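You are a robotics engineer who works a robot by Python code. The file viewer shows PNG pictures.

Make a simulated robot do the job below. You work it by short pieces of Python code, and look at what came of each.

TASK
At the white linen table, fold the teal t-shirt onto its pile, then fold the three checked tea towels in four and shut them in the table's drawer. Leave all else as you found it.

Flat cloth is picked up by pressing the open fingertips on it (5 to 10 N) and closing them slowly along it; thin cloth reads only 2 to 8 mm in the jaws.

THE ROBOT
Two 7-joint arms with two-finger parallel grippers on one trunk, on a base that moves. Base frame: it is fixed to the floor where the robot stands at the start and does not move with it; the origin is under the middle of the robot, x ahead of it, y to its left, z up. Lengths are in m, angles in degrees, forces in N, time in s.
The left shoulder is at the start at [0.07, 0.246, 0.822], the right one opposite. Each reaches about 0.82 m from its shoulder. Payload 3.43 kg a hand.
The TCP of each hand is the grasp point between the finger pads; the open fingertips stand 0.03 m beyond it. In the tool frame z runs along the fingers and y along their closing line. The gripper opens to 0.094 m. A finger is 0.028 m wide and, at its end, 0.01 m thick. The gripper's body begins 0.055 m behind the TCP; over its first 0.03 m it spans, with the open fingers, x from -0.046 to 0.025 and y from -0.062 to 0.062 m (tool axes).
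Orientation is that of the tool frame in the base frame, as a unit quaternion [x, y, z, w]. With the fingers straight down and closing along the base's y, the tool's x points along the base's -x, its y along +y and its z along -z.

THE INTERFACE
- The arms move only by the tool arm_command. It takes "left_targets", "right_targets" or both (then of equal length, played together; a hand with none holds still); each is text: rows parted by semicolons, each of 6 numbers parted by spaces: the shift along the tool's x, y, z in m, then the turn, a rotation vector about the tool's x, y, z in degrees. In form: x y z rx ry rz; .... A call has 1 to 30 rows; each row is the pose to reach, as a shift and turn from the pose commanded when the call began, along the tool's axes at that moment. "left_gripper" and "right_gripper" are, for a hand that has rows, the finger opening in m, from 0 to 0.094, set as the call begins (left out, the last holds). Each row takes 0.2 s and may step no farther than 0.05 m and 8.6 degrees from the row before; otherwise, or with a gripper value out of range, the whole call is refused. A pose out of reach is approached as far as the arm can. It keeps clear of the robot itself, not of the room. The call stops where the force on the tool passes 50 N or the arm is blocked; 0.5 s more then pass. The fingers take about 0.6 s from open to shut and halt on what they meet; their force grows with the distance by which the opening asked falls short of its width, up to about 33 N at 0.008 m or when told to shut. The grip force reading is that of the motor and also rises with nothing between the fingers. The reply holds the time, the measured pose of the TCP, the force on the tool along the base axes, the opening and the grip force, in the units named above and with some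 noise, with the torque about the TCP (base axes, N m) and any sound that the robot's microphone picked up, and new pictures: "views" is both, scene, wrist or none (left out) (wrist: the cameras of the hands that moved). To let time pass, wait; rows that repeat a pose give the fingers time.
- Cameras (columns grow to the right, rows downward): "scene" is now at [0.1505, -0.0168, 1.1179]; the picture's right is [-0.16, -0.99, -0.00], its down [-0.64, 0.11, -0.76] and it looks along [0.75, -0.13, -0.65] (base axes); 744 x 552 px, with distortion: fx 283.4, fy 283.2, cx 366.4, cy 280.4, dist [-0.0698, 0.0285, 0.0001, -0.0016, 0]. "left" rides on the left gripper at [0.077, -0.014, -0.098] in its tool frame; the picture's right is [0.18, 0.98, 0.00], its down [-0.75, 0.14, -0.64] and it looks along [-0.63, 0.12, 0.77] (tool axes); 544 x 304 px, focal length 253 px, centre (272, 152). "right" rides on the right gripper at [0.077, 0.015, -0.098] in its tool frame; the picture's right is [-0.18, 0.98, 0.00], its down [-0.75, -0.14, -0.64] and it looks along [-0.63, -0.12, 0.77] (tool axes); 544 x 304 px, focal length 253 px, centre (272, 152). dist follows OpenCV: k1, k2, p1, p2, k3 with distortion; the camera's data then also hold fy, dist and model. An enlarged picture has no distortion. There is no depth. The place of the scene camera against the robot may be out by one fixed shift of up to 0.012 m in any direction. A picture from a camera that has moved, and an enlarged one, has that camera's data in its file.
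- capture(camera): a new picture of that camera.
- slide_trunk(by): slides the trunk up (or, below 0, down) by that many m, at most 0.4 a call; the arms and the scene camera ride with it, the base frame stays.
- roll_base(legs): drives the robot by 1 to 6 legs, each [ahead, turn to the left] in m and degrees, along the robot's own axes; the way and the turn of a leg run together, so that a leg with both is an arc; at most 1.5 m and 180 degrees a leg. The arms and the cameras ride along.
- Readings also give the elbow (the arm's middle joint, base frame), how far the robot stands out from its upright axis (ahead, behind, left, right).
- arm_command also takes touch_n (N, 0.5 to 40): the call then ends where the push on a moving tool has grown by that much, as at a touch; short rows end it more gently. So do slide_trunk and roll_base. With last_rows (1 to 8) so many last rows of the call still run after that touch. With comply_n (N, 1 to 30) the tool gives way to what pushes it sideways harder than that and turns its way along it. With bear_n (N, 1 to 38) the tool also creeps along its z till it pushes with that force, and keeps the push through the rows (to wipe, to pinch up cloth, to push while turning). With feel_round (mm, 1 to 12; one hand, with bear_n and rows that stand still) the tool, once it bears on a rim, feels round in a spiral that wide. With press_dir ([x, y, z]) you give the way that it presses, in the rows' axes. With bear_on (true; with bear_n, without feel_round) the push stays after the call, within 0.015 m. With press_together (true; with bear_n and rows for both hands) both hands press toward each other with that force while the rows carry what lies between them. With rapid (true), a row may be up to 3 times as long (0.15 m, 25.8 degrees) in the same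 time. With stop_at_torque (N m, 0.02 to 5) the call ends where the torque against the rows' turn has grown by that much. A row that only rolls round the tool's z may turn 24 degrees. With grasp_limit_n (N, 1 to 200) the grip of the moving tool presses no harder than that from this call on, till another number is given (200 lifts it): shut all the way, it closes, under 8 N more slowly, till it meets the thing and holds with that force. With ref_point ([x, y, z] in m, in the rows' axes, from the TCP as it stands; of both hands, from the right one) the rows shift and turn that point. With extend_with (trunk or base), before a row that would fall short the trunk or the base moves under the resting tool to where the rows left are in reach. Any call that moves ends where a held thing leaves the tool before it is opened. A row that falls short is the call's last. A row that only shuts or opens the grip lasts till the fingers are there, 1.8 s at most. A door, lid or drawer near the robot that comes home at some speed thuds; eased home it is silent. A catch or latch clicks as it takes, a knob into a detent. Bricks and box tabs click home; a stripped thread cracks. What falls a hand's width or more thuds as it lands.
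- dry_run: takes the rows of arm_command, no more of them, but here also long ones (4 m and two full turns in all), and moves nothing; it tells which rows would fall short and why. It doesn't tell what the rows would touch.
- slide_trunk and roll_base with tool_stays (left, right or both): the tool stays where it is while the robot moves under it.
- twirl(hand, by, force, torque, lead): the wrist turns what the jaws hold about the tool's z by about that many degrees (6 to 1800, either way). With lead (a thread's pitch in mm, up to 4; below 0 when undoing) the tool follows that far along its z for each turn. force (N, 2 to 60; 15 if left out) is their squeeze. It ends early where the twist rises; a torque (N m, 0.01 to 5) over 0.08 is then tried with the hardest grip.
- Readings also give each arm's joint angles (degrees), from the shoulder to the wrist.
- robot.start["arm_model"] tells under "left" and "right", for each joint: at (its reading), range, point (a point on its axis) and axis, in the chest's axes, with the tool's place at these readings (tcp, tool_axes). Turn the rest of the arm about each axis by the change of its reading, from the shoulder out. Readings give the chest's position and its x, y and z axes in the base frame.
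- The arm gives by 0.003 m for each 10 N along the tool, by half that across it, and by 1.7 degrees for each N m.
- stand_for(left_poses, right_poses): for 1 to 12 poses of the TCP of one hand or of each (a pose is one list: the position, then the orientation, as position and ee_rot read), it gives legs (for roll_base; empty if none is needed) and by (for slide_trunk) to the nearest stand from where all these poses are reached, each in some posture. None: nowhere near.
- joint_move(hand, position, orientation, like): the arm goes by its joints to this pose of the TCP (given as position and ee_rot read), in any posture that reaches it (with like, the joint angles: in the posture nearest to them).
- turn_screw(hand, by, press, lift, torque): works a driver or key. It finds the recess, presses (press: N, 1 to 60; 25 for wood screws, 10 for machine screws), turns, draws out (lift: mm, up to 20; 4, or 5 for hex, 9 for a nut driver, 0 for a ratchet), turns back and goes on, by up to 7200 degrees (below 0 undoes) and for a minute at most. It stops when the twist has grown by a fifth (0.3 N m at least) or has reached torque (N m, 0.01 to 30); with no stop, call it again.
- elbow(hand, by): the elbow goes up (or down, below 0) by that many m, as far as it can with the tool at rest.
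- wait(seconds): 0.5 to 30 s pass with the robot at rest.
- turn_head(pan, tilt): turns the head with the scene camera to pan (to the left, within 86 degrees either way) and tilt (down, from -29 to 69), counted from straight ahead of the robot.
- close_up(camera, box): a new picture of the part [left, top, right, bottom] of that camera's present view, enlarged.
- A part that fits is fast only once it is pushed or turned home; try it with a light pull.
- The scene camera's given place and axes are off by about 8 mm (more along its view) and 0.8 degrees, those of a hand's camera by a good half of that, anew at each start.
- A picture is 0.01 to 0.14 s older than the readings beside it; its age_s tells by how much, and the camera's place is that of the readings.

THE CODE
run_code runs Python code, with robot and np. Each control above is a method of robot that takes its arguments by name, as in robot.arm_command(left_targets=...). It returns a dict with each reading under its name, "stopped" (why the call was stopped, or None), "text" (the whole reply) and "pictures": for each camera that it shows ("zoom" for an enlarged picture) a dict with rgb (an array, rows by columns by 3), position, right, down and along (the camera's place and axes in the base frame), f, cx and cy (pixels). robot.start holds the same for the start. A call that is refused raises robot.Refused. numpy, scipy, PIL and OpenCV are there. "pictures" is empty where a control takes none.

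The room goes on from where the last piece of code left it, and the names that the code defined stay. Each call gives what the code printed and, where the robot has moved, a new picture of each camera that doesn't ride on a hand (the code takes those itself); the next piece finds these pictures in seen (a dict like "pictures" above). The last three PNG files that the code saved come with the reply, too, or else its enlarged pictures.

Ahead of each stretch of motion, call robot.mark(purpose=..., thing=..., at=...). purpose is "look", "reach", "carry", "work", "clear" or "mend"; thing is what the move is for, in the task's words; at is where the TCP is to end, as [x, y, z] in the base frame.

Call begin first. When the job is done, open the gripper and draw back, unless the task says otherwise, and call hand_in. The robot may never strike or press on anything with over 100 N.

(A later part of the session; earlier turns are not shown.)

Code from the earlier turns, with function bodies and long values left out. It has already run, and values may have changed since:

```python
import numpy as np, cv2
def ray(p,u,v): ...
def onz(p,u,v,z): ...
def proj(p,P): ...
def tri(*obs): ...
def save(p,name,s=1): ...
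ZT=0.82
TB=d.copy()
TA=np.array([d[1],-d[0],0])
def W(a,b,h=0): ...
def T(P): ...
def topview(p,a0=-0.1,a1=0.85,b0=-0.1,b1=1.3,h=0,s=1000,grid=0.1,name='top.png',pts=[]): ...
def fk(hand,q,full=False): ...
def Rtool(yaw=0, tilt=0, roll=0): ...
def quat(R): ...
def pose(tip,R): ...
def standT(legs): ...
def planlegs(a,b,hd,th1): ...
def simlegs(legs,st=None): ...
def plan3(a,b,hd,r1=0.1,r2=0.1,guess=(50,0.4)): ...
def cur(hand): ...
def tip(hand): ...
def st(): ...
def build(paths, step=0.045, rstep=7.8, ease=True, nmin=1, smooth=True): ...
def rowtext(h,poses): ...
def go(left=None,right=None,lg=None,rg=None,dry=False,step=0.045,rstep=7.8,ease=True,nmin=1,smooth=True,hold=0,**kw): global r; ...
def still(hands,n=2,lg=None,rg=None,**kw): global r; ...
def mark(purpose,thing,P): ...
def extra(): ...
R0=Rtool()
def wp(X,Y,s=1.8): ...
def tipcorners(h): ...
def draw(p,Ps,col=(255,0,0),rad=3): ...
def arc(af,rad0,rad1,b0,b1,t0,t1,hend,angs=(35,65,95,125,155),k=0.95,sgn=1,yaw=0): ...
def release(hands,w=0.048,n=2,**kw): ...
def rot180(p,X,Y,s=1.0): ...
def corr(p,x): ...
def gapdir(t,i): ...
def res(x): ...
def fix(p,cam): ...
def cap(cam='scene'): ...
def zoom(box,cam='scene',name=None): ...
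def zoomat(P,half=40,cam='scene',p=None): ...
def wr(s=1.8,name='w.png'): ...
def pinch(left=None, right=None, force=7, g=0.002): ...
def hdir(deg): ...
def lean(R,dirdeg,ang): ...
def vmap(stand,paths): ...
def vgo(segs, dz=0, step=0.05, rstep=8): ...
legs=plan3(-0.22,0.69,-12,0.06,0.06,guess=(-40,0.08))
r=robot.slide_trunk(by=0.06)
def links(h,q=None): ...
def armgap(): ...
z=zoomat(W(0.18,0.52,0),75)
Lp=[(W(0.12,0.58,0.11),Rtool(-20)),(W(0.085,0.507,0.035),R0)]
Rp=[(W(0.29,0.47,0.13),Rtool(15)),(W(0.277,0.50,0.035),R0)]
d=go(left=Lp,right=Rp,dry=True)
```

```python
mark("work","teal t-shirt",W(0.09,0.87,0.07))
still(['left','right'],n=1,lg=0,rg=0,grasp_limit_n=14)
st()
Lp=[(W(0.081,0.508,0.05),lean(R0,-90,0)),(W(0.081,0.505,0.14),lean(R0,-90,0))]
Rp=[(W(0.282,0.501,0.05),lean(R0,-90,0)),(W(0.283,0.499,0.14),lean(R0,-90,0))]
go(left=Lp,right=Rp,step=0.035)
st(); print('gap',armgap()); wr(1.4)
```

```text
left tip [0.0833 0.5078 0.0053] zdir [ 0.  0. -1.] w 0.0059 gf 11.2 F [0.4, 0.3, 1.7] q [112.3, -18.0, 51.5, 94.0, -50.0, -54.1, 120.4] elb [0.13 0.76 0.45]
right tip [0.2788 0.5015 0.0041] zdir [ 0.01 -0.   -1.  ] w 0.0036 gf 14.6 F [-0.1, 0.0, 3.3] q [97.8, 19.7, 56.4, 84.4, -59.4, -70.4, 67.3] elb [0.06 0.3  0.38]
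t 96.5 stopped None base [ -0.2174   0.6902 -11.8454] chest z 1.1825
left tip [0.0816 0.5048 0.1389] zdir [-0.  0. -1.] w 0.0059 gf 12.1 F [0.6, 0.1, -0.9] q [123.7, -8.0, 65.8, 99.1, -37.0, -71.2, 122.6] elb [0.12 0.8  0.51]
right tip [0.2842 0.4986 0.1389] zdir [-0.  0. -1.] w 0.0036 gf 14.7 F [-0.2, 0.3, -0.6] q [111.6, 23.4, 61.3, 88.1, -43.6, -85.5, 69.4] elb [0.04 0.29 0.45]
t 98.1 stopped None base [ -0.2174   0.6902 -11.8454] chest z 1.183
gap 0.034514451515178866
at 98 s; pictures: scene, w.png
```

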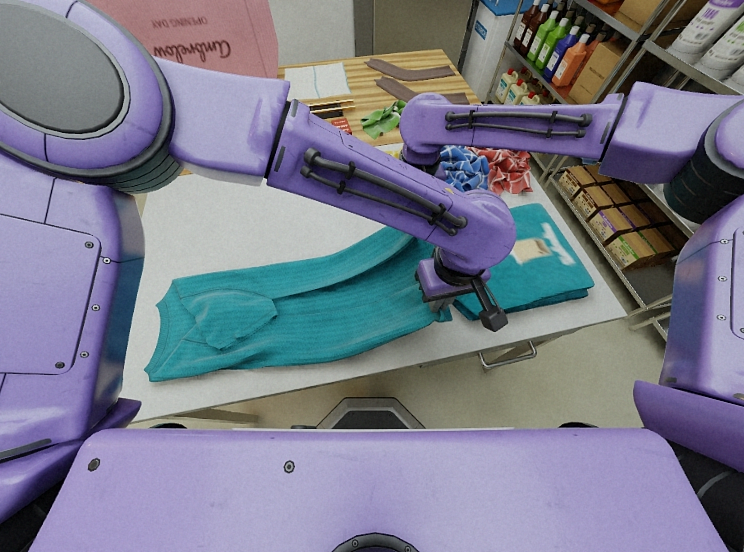

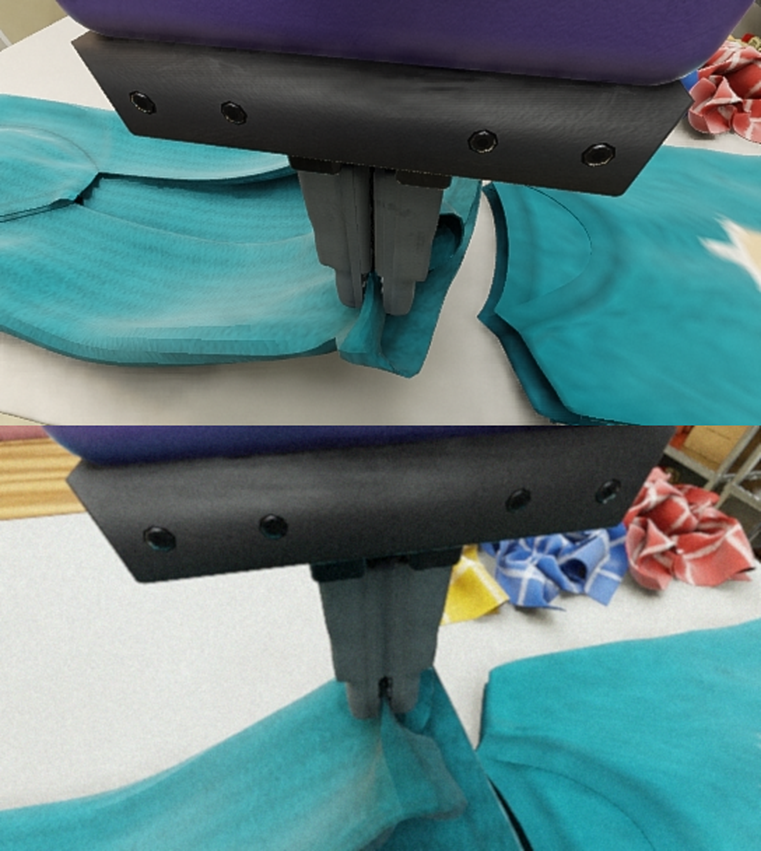

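```python
Lp=[(W(0.082,0.495,0.27),lean(R0,-90,4)),(W(0.085,0.50,0.375),lean(R0,-90,16))]
Rp=[(W(0.285,0.489,0.27),lean(R0,-90,4)),(W(0.289,0.494,0.375),lean(R0,-90,16))]
d=go(left=Lp,right=Rp,dry=True)
if 'every row' in d['text']:
    go(left=Lp,right=Rp,step=0.035)
    st(); print('gap',armgap()); wr(1.4); topview(cap(),a0=-0.05,a1=0.55,b0=0.3,b1=1.25,s=1200,h=0.003,grid=0.05)
```

```text
7 rows: every row is in reach
left tip [0.0844 0.501  0.3751] zdir [ 0.   -0.28 -0.96] w 0.0059 gf 11.8 F [0.6, 0.5, -0.4] q [137.8, 10.0, 84.1, 97.1, -19.8, -85.8, 120.7] elb [0.1  0.9  0.58]
right tip [0.2881 0.4946 0.3751] zdir [-0.   -0.28 -0.96] w 0.0036 gf 14.2 F [-0.3, 0.3, -0.7] q [134.9, 7.9, 60.2, 67.4, -10.8, -125.6, 78.9] elb [0.01 0.38 0.56]
t 100.8 stopped None base [ -0.2174   0.6902 -11.8454] chest z 1.1824
gap 0.014614716696308573
at 101 s; pictures: scene, w.png, top.png
```

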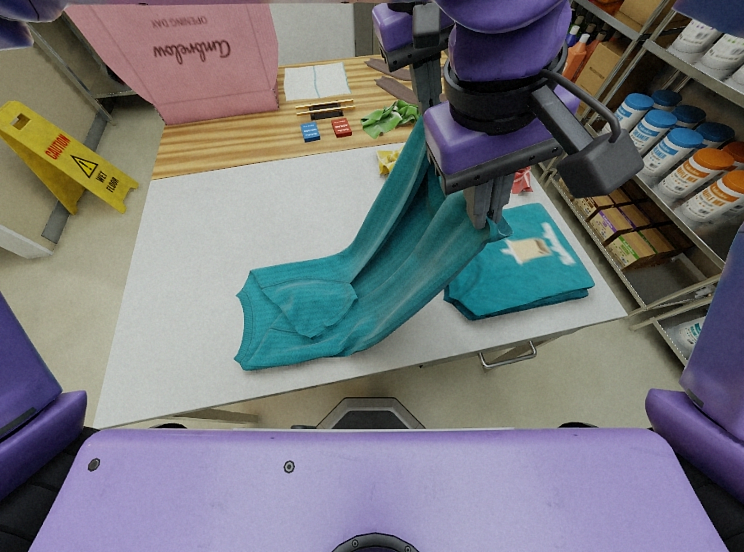

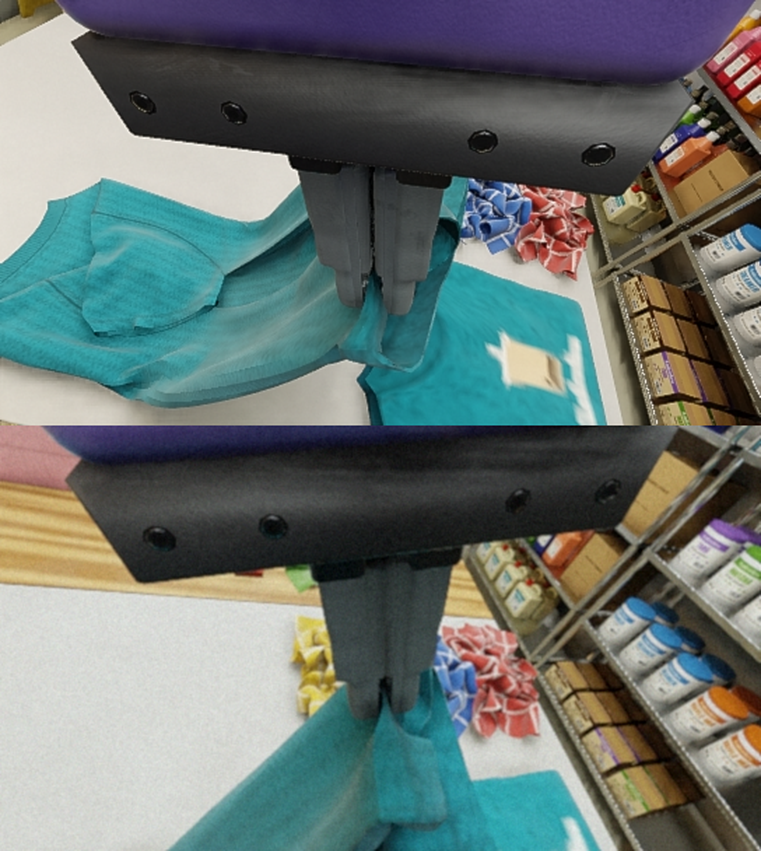

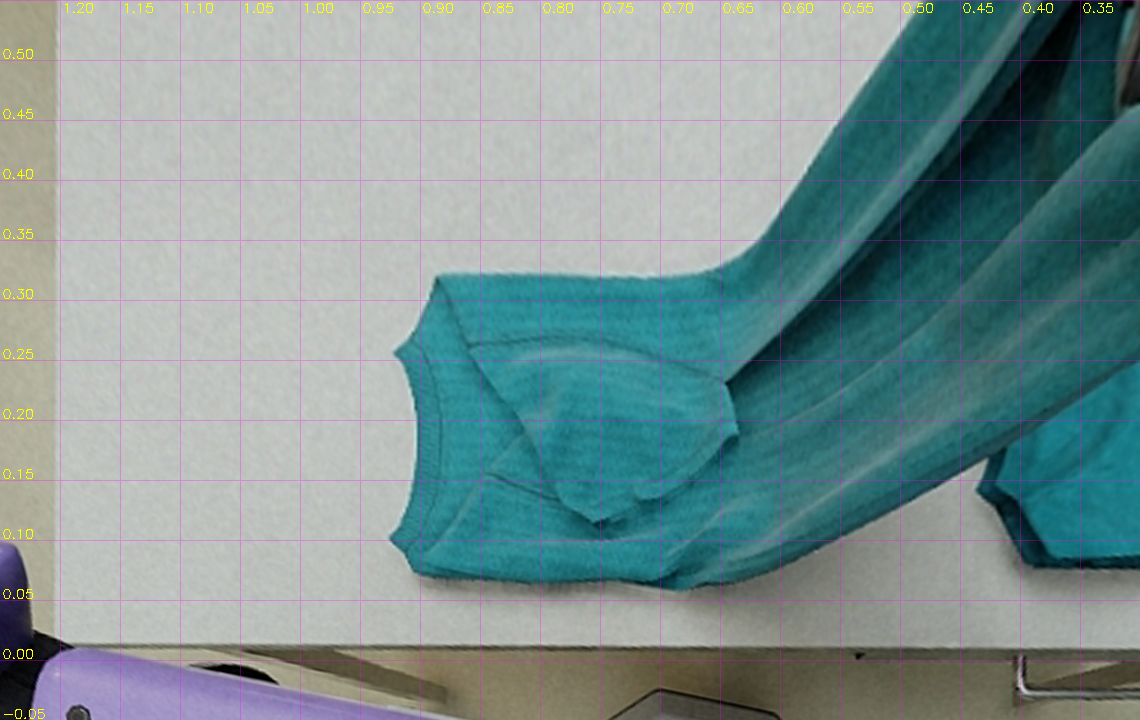

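```python
Lp=[(W(0.09,0.585,0.315),lean(R0,-90,31))]
Rp=[(W(0.294,0.580,0.315),lean(R0,-90,31))]
d=go(left=Lp,right=Rp,dry=True)
if 'every row' in d['text']:
    go(left=Lp,right=Rp,step=0.035)
    st(); print('gap',armgap())
    r=robot.roll_base(legs=[[0,47]],tool_stays='both')
    st(); extra(); print('gap',armgap()); wr(1.4); topview(cap(),a0=-0.05,a1=0.55,b0=0.3,b1=1.25,s=1200,h=0.003,grid=0.05)
    Lp=[(W(0.093,0.70,0.255),lean(R0,-90,40)),(W(0.095,0.80,0.15),lean(R0,-90,48)),(W(0.096,0.85,0.05),lean(R0,-90,52))]
    Rp=[(P+0.203*TA-0.006*TB,R) for P,R in Lp]
    d=go(left=Lp,right=Rp,dry=True)
```

```text
4 rows: every row is in reach
left tip [0.0907 0.5844 0.3144] zdir [-0.01 -0.51 -0.86] w 0.0059 gf 12.4 F [0.9, 1.2, 0.3] q [131.4, 38.3, 80.8, 128.9, -41.7, -62.7, 116.4] elb [0.11 1.03 0.52]
right tip [0.2943 0.5803 0.315 ] zdir [ 0.   -0.51 -0.86] w 0.0034 gf 14.6 F [-0.2, 0.8, -0.5] q [129.6, -13.7, 55.7, 57.2, -10.3, -129.0, 87.6] elb [0.03 0.48 0.52]
t 103.1 stopped None base [ -0.2174   0.6902 -11.8454] chest z 1.1822
gap 0.028016564655237365
left tip [0.0901 0.5839 0.3145] zdir [-0.   -0.51 -0.86] w 0.0059 gf 12.2 F [-0.4, 0.8, 0.3] q [117.3, -11.9, 96.2, 90.9, -31.2, -71.9, 85.7] elb [-0.05  1.    0.49]
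right tip [0.2939 0.579  0.3146] zdir [ 0.   -0.52 -0.86] w 0.0034 gf 14.4 F [-0.4, 0.4, -0.9] q [169.6, 49.0, 20.8, 116.3, -10.5, -136.9, 119.7] elb [0.15 0.39 0.55]
t 110.8 stopped None base [-0.2195  0.6898 35.1546] chest z 1.1821

gap 0.026080999351657308
10 rows: every row is in reach
at 111 s; pictures: scene, w.png, top.png
```

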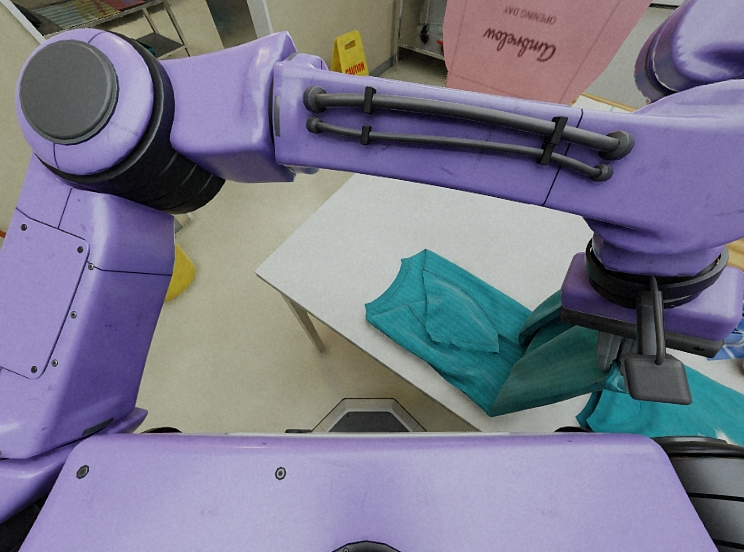

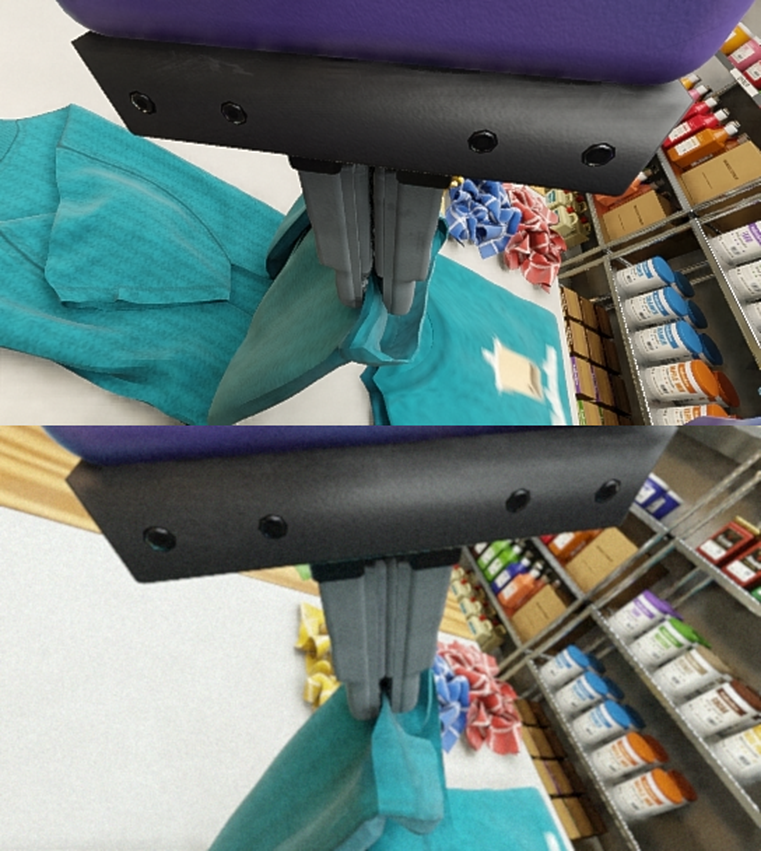

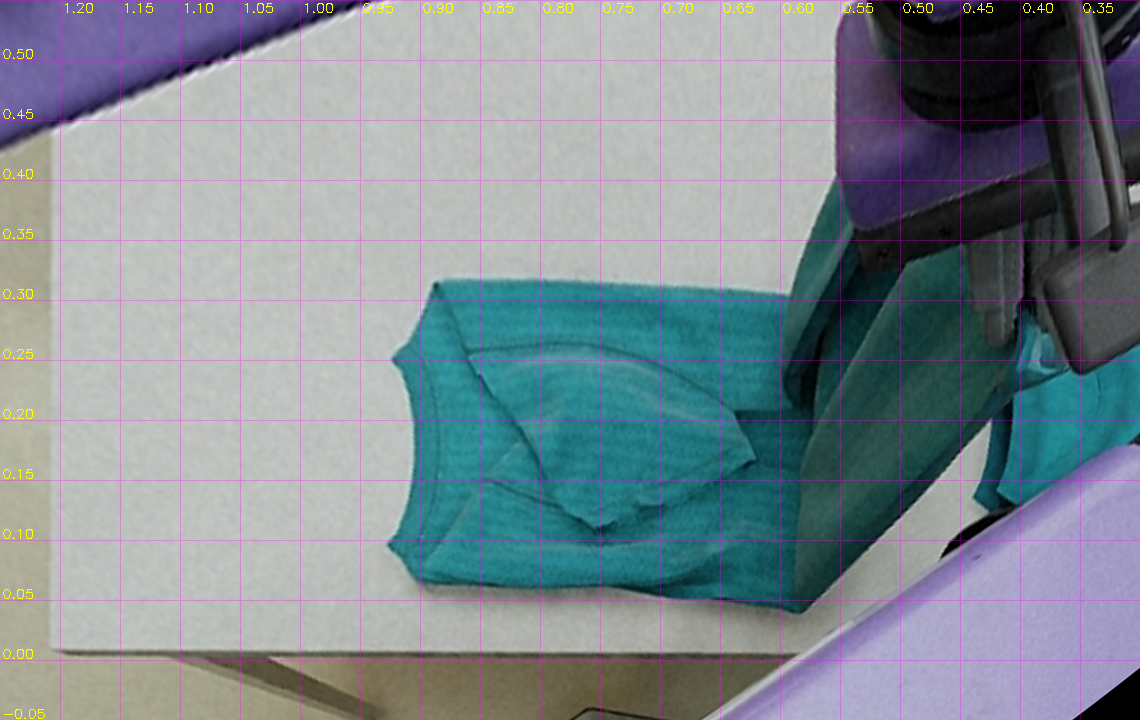

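```python
Lp=[(W(0.089,0.70,0.25),lean(R0,-90,40)),(W(0.088,0.80,0.145),lean(R0,-90,48)),(W(0.088,0.848,0.042),lean(R0,-90,52))]
Rp=[(P+0.203*TA-0.008*TB,R) for P,R in Lp]
go(left=Lp,right=Rp,step=0.04)
st(); print('gap',armgap()); wr(1.4); z=zoomat(W(0.19,0.75,0),100); save(z,'z1.png'); topview(z,a0=-0.05,a1=0.45,b0=0.45,b1=1.05,s=1600,h=0.015,grid=0.05)
```

```text
left tip [0.0875 0.8478 0.0421] zdir [-0.   -0.79 -0.62] w 0.0057 gf 11.2 F [-1.5, 0.5, 1.5] q [67.9, 34.9, 85.1, 101.3, -42.0, -64.2, 28.8] elb [-0.19  1.18  0.26]
right tip [0.2906 0.8399 0.0428] zdir [ 0.   -0.78 -0.62] w 0.0034 gf 14.5 F [-0.4, 0.6, -0.2] q [91.9, -10.9, 29.5, 41.9, -4.1, -132.8, 121.0] elb [0.17 0.75 0.35]
t 114.1 stopped None base [-0.2195  0.6898 35.1546] chest z 1.1829
gap 0.033059290363439235
at 114 s; pictures: scene, w.png, z1.png, top.png
```

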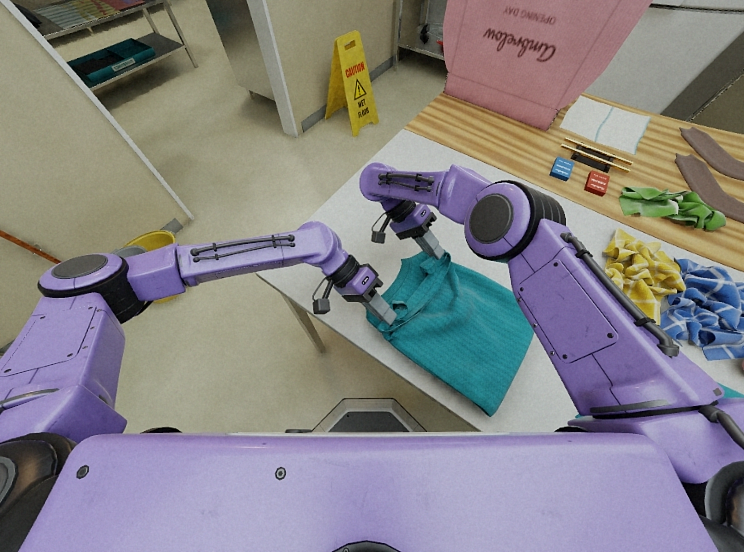

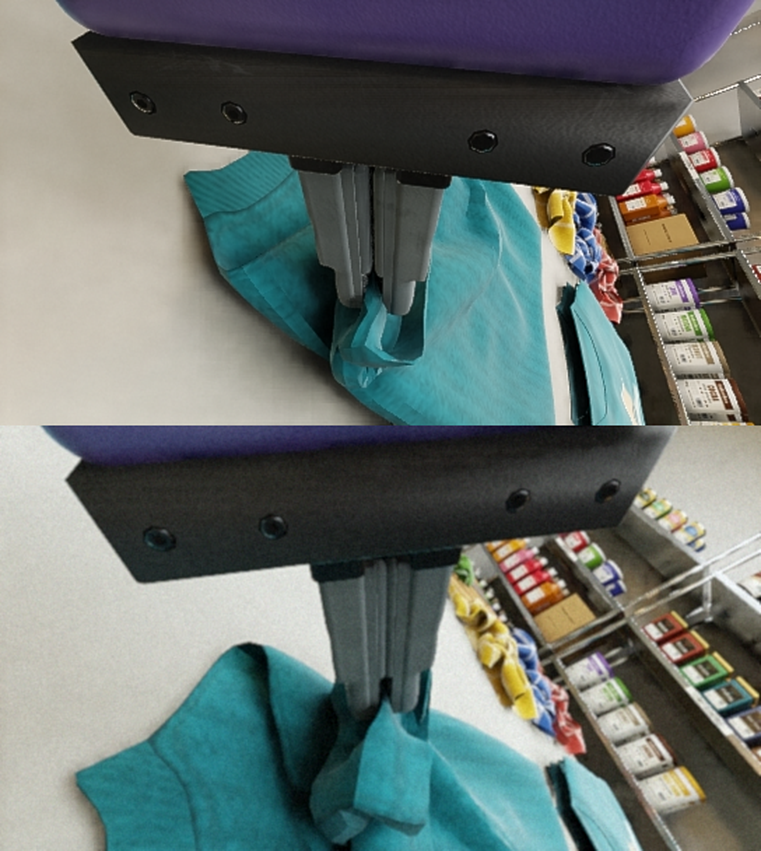

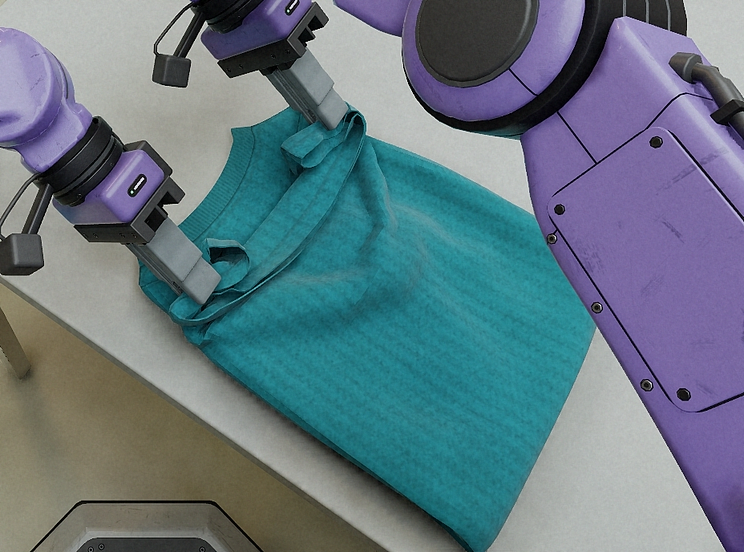

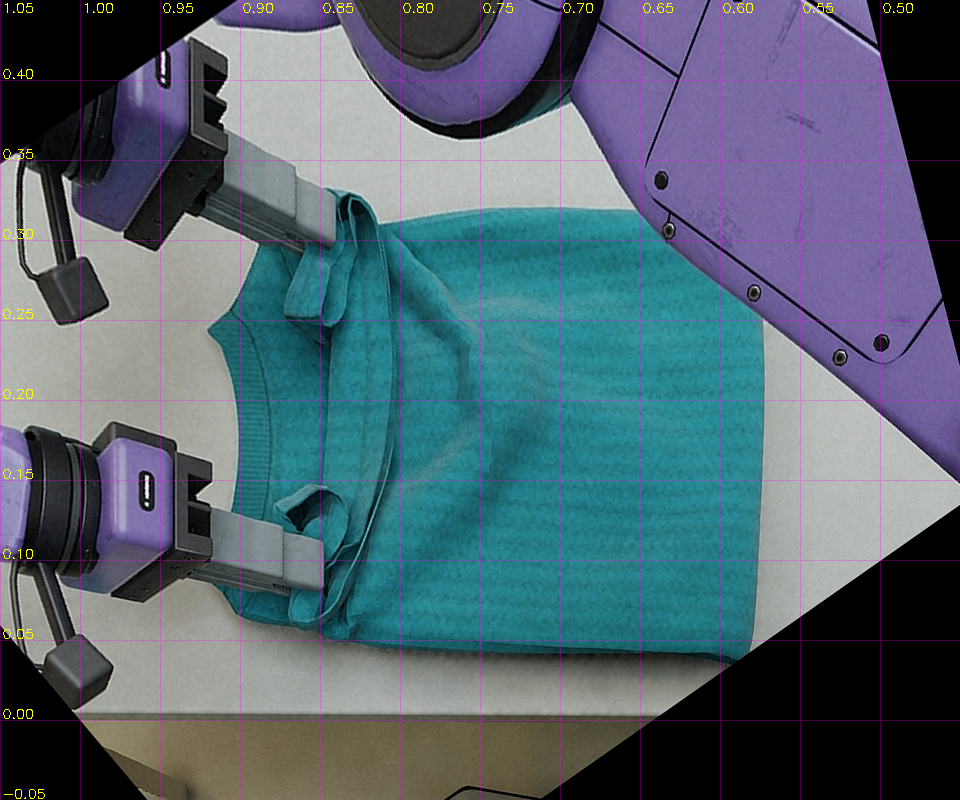

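```python
mark("clear","teal t-shirt",W(0.09,0.86,0.18))
Lp=[(W(0.088,0.856,0.034),lean(R0,-90,55))]; Rp=[(W(0.291,0.85,0.034),lean(R0,-90,55))]
d=go(left=Lp,right=Rp,dry=True)
if 'every row' in d['text']: go(left=Lp,right=Rp)
release(['left','right'],0.016,n=1)
Lp=[(W(0.088,0.875,0.05),lean(R0,-90,52)),(W(0.088,0.895,0.085),lean(R0,-90,40)),(W(0.088,0.88,0.15),lean(R0,-90,20))]
Rp=[(W(0.29,0.866,0.05),lean(R0,-90,52)),(W(0.29,0.886,0.085),lean(R0,-90,40)),(W(0.29,0.87,0.15),lean(R0,-90,20))]
d=go(left=Lp,right=Rp,dry=True)
if 'every row' in d['text']: go(left=Lp,right=Rp,step=0.04)
st(); print('gap',armgap()); wr(1.4); z=zoomat(W(0.19,0.75,0),100); save(z,'z1.png'); topview(z,a0=-0.05,a1=0.45,b0=0.45,b1=1.05,s=1600,h=0.015,grid=0.05)
```

```text
1 rows: every row is in reach
6 rows: every row is in reach
left tip [0.088  0.8799 0.1498] zdir [ 0.   -0.34 -0.94] w 0.0158 gf 0.0 F [-0.6, -0.1, -0.1] q [98.9, 29.9, 80.4, 113.6, -47.7, -80.3, 67.2] elb [-0.16  1.18  0.4 ]
right tip [0.29   0.8704 0.1504] zdir [ 0.   -0.34 -0.94] w 0.0164 gf 0.1 F [-0.2, -0.4, -0.3] q [120.7, 11.4, 43.3, 79.0, -21.2, -99.3, 110.8] elb [0.21 0.65 0.49]
t 122.7 stopped None base [-0.2194  0.6897 35.1546] chest z 1.1826
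gap 0.03427649810054307
at 123 s; pictures: scene, w.png, z1.png, top.png
```

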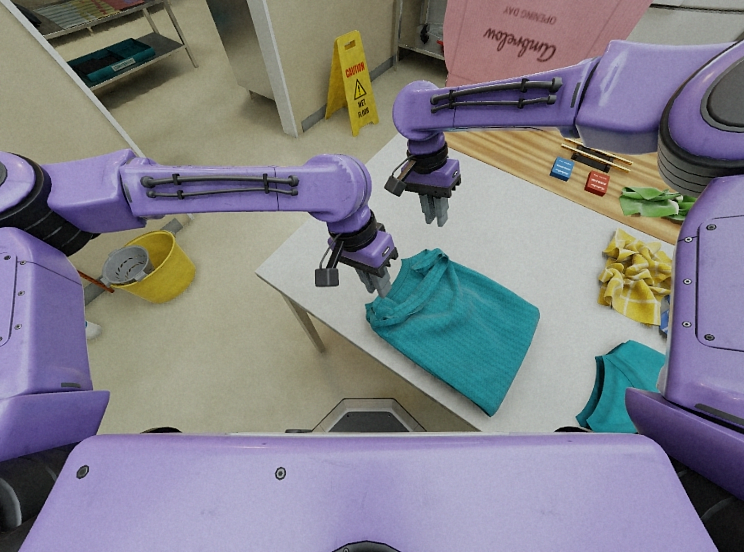

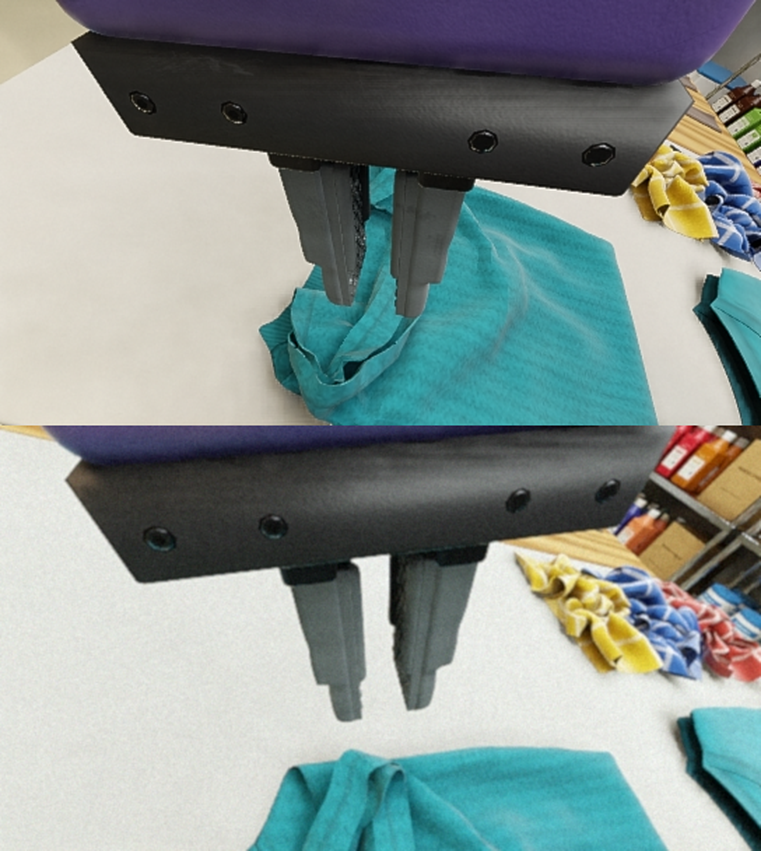

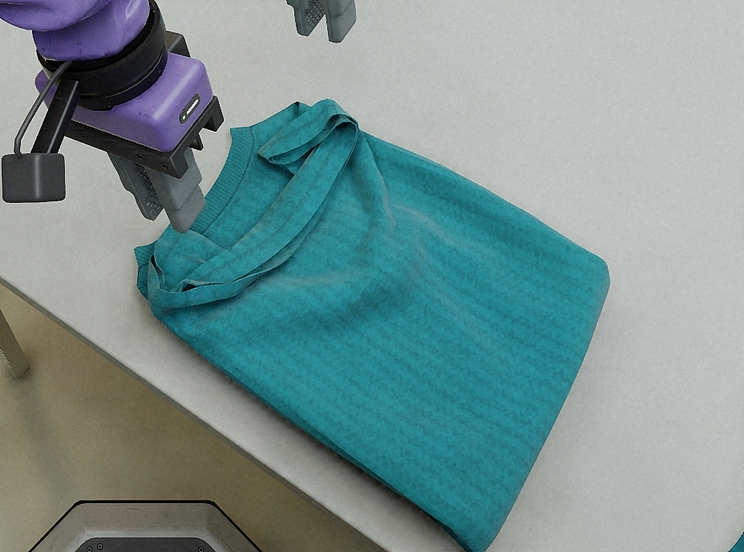

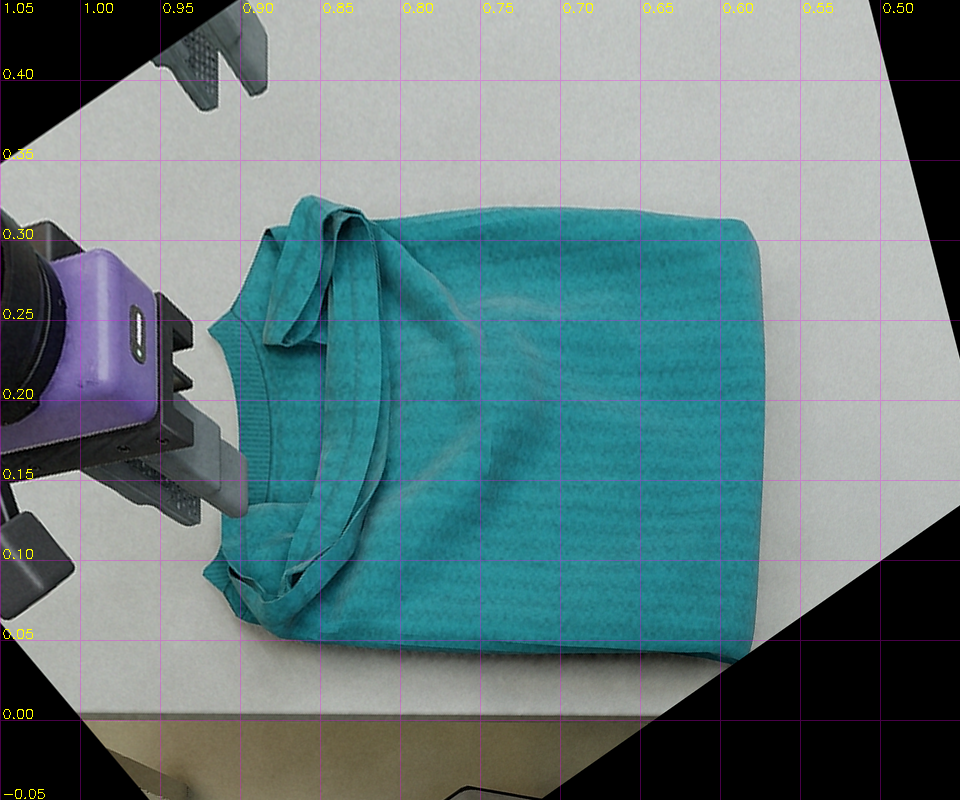

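```python
zA=zoomat(W(0.19,0.83,0.03),45); zB=zoomat(W(0.16,0.84,0.03),100,'left')
save(zA,'z1.png',1.5); save(zB['rgb'][::-1,::-1],'z2.png',2)
```

```text
at 123 s; pictures: z1.png, z2.png
```

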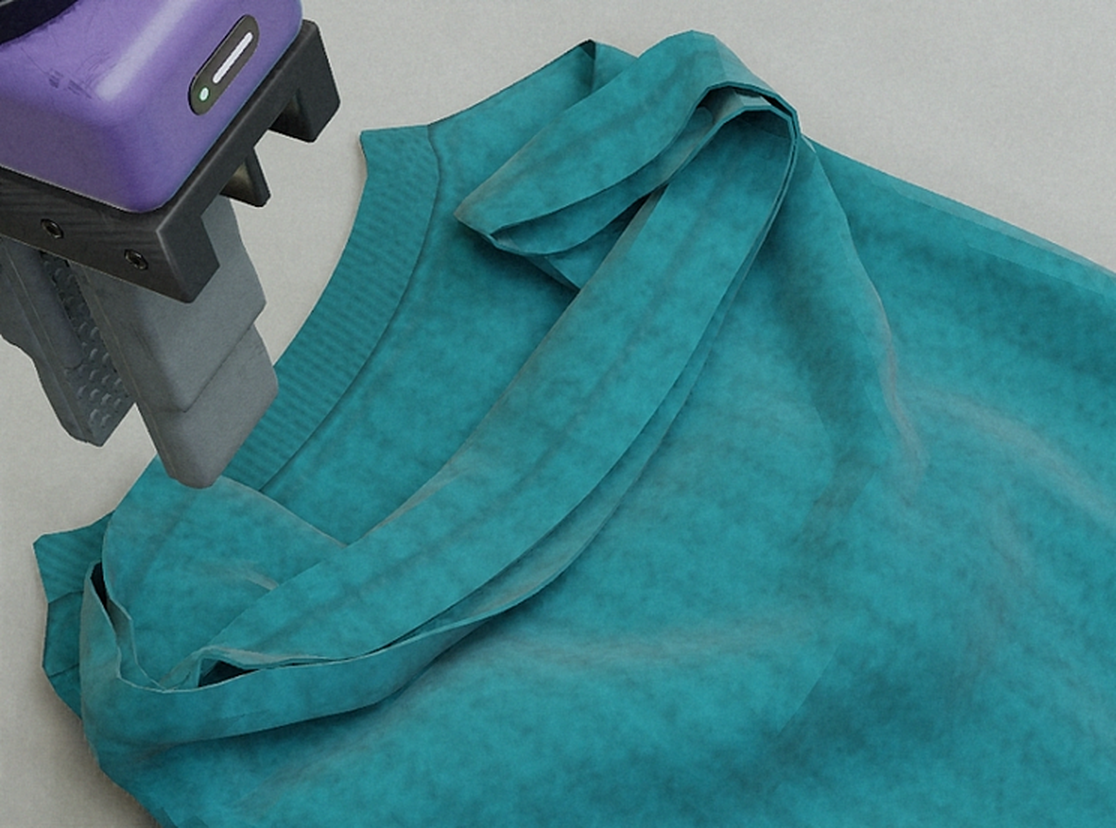

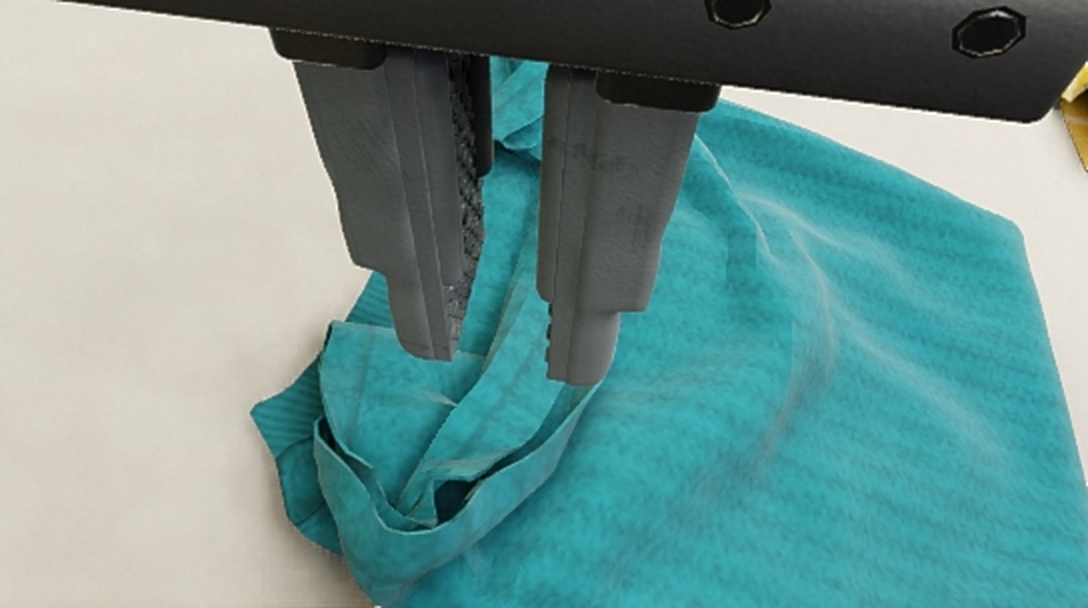

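```python
for A_,B_ in [((93,567),(316,420)),((200,652),(434,482)),((128,686),(383,533)),((492,237),(497,145)),((280,588),(455,404)),((33,543),(251,411)),((920,470),(830,330))]:
    X,e=tri((zA,A_[0]/1.5,A_[1]/1.5),rot180(zB,*B_,2)); print(T(X),np.round(e,4))
for A_ in [(600,500),(610,530),(795,130),(500,420)]:
    print(A_,[T(onz(zA,A_[0]/1.5,A_[1]/1.5,ZT+h))[:2] for h in (0.02,0.035,0.05)])
```

```text
[0.0924 0.9041 0.0269] [0.0023 0.0023]
[0.0809 0.8665 0.0464] [0.0011 0.0011]
[0.0653 0.8764 0.0424] [0.0009 0.0009]
[0.2299 0.8713 0.0237] [0.0005 0.0005]
[0.1115 0.8627 0.0299] [0.0008 0.0008]
[0.0948 0.9245 0.0095] [0.0019 0.0019]
[0.1799 0.7473 0.0797] [0.0175 0.0175]
(600, 500) [array([0.1813, 0.8105]), array([0.1738, 0.8094]), array([0.1663, 0.8083])]
(610, 530) [array([0.1754, 0.8044]), array([0.1681, 0.8034]), array([0.1607, 0.8025])]
(795, 130) [array([0.3094, 0.8213]), array([0.2986, 0.8199]), array([0.2879, 0.8186])]
(500, 420) [array([0.1864, 0.8428]), array([0.1788, 0.8409]), array([0.1711, 0.839 ])]
at 123 s; pictures: none, as the robot has not moved
```

```python
Ry=Rtool(-90)
Lp=[(W(0.14,0.83,0.13),Rtool(-45)),(W(0.2,0.785,0.07),Ry),(W(0.2,0.78,0.023),Ry)]
Rp=[(W(0.34,0.70,0.19),lean(R0,-90,8)),(W(0.37,0.57,0.20),R0),(W(0.37,0.54,0.20),R0)]
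d=go(left=Lp,right=Rp,dry=True)
if 'every row' in d['text']:
    mark("mend","teal t-shirt",W(0.2,0.9,0.05))
    go(left=Lp,right=Rp,lg=0.09,rg=0.05)
    st(); print('gap',armgap()); wr(1.6); z=zoomat(W(0.19,0.80,0),70); save(z,'z1.png')
```

```text
15 rows: every row is in reach
left tip [0.1998 0.7785 0.024 ] zdir [-0. -0. -1.] w 0.0897 gf 0.0 F [0.5, 0.4, -0.3] q [78.5, -12.0, 81.4, 72.0, -69.4, -96.8, -10.4] elb [-0.03  1.01  0.3 ]
right tip [0.3698 0.539  0.2002] zdir [-0. -0. -1.] w 0.0504 gf 0.2 F [0.1, -0.2, -0.1] q [152.5, 97.6, 41.1, 112.8, -42.2, -133.0, 102.5] elb [0.15 0.3  0.34]
t 126.4 stopped None base [-0.2195  0.6898 35.1546] chest z 1.1818
gap 0.19133138980437858
at 126 s; pictures: scene, w.png, z1.png
```

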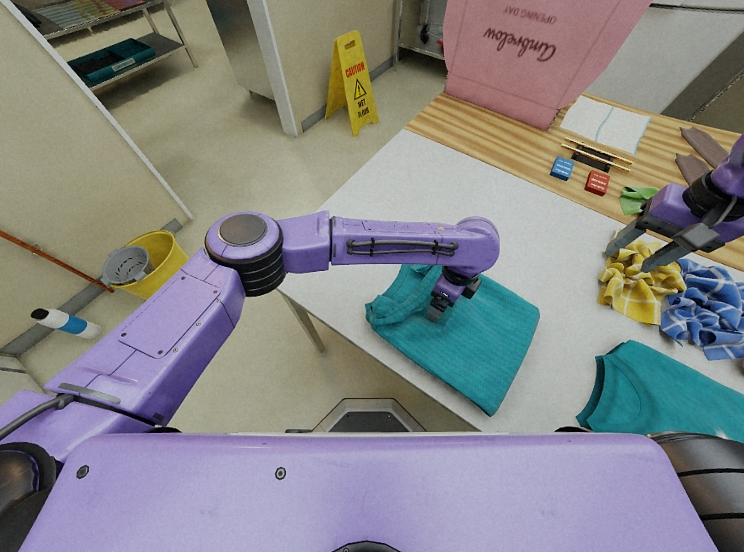

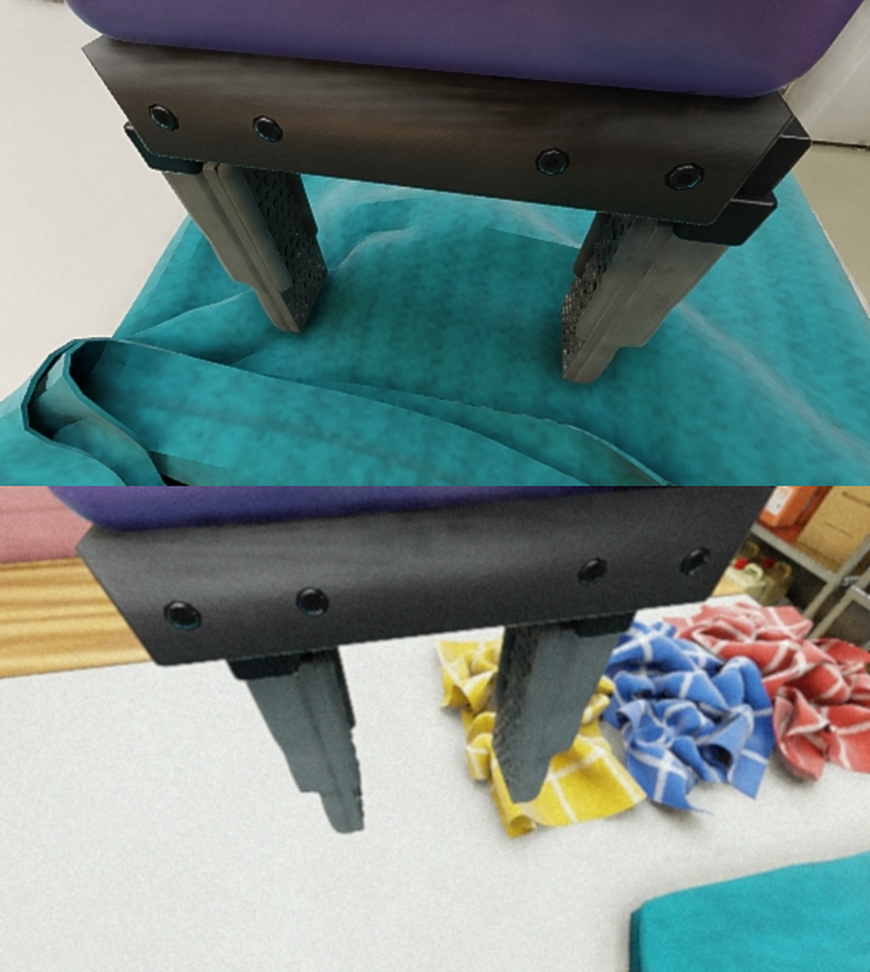

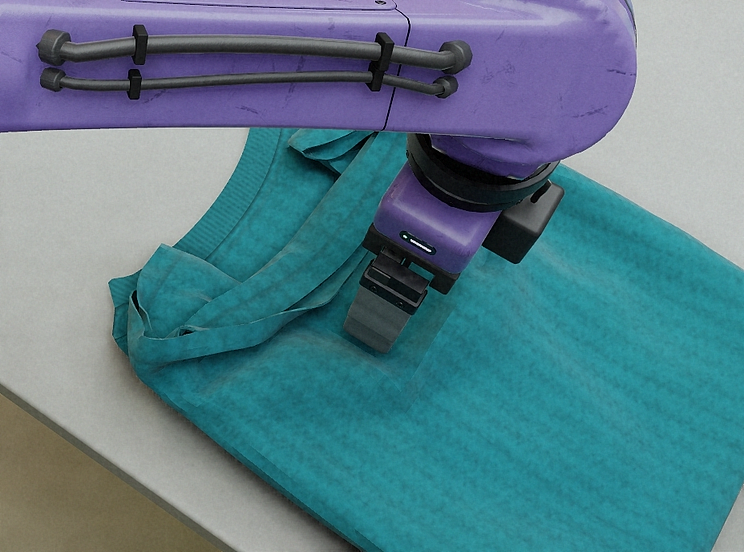

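```python
Lp=[(W(0.2,0.80,0.019),Ry),(W(0.2,0.85,0.019),Ry),(W(0.198,0.878,0.022),Ry),(W(0.17,0.895,0.10),Rtool(-75)),(W(0.10,0.91,0.17),Rtool(-40))]
d=go(left=Lp,dry=True)
if 'every row' in d['text']:
    go(left=Lp,step=0.025)
    st(); z=zoomat(W(0.19,0.75,0),100); save(z,'z1.png'); topview(z,a0=-0.05,a1=0.45,b0=0.45,b1=1.05,s=1600,h=0.015,grid=0.05)
```

```text
10 rows: every row is in reach
left tip [0.1    0.91   0.1695] zdir [ 0. -0. -1.] w 0.0897 gf 0.2 F [0.3, 0.0, -0.5] q [104.9, 22.0, 80.8, 110.7, -48.2, -98.1, 41.9] elb [-0.13  1.15  0.43]
right tip [0.3701 0.5389 0.2002] zdir [-0. -0. -1.] w 0.0504 gf 0.1 F [0.1, -0.1, -0.2] q [152.4, 97.5, 41.0, 112.8, -42.3, -132.9, 102.4] elb [0.15 0.3  0.34]
t 129.6 stopped None base [-0.2194  0.6897 35.1546] chest z 1.1827
at 130 s; pictures: scene, z1.png, top.png
```

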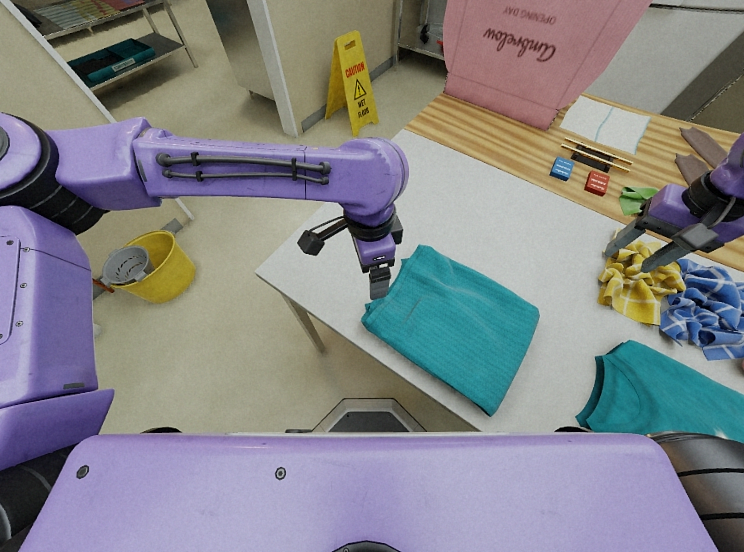

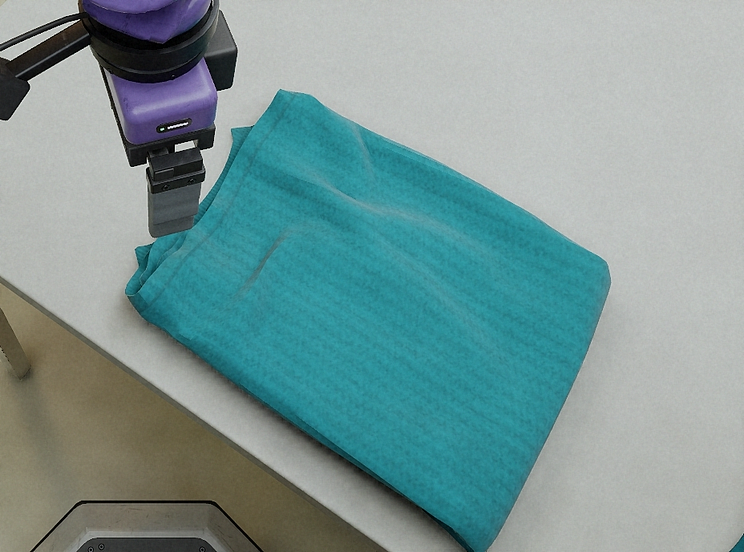

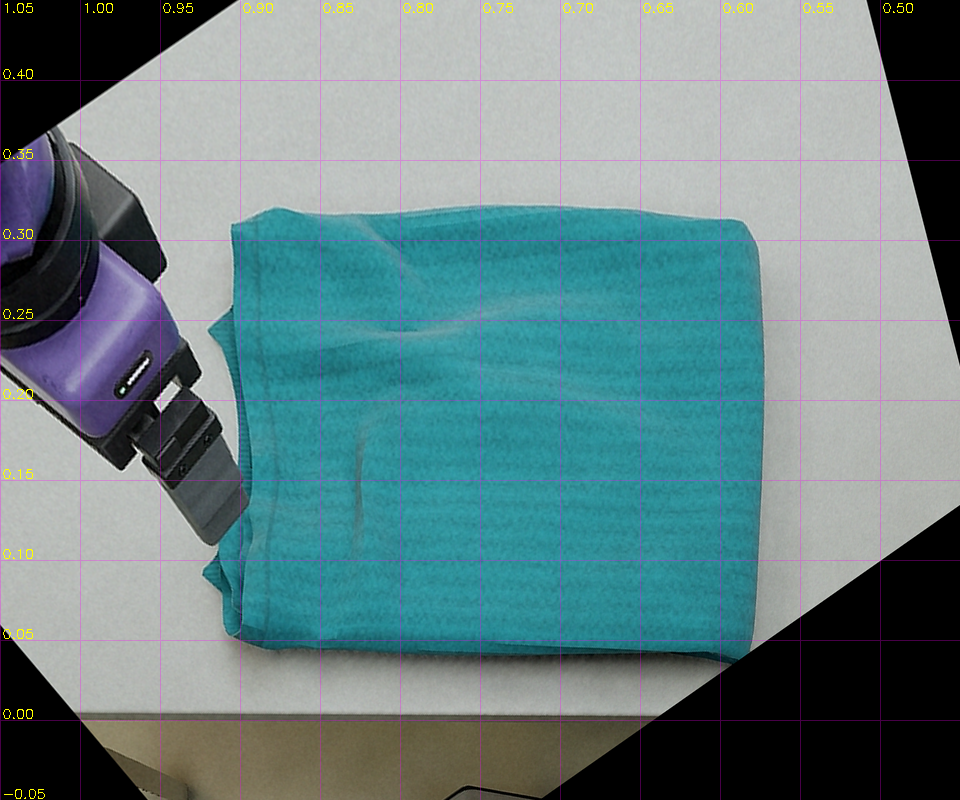

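```python
def bar(ca,cb,h,ang,half=0.105,ln=0,yl=0,yr=180):
    # ang: direction from centre to the LEFT hand (table degrees); ln: lean toward the hem-half face (+b at pickup)
    d=hdir(ang); rot=ang-180
    C=W(ca,cb,h)
    return (C+half*d,lean(Rtool(yl+rot),90+rot,ln)),(C-half*d,lean(Rtool(yr+rot),90+rot,ln))
def bars(lst,**k):
    o=[bar(*v[:4],ln=v[4],**k) for v in lst]; return [x[0] for x in o],[x[1] for x in o]
for yr in (180,0):
  for S1,S2,S3,dz in [((-0.22,0.69,-8),(-0.24,0.24,0),(-0.24,0.24,-30),0.03)]:
    a1,b1=bars([(0.2,0.65,0.2,180,0),(0.175,0.59,0.03,180,8),(0.175,0.59,0.0,180,8),(0.185,0.62,0.25,180,5),(0.2,0.63,0.42,170,0),(0.2,0.63,0.44,130,0),(0.2,0.63,0.44,82,0)],yr=yr)
    if yr==180: a1=[(W(0.15,0.7,0.2),R0)]+a1; b1=[(W(0.3,0.5,0.2),Rtool(90))]+b1
    a2,b2=bars([(0.2,0.24,0.44,90,0),(0.21,0.30,0.44,45,-10),(0.212,0.36,0.42,0,-20),(0.212,0.28,0.30,0,-25)],yr=yr)
    a3,b3=bars([(0.212,0.28,0.30,0,-25),(0.212,0.17,0.18,0,-32),(0.212,0.10,0.08,0,-38)],yr=yr)
    print(yr,S1,S2,S3,dz); vgo([(S1,a1,b1),(S2,a2,b2),(S3,a3,b3)],dz)
```

```text
180 (-0.22, 0.69, -8) (-0.24, 0.24, 0) (-0.24, 0.24, -30) 0.03
left hand would fall short: row 6 (row 6: the arm would meet the other arm; short by 0.141 m and 10.0 degrees; another posture of the arm reaches the last pose; with extend_with the robot looks for a place from which the rows are in reach)
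right hand would fall short: row 2, 3, 4, 5, 6, 7 (row 2: the arm would meet the robot's body; short by 0.028 m and 51.0 degrees; another posture of the arm reaches the last pose; with extend_with the robot looks for a place from which the rows are in reach)
0 (-0.22, 0.69, -8) (-0.24, 0.24, 0) (-0.24, 0.24, -30) 0.03
right hand would fall short: row 9, 10, 11, 12, 13 (row 9: joint 1, 7 at its end (1 is at the shoulder); short by 0.065 m and 28.0 degrees; another posture of the arm reaches the last pose; with extend_with the robot looks for a place from which the rows are in reach)
at 130 s; pictures: scene
```

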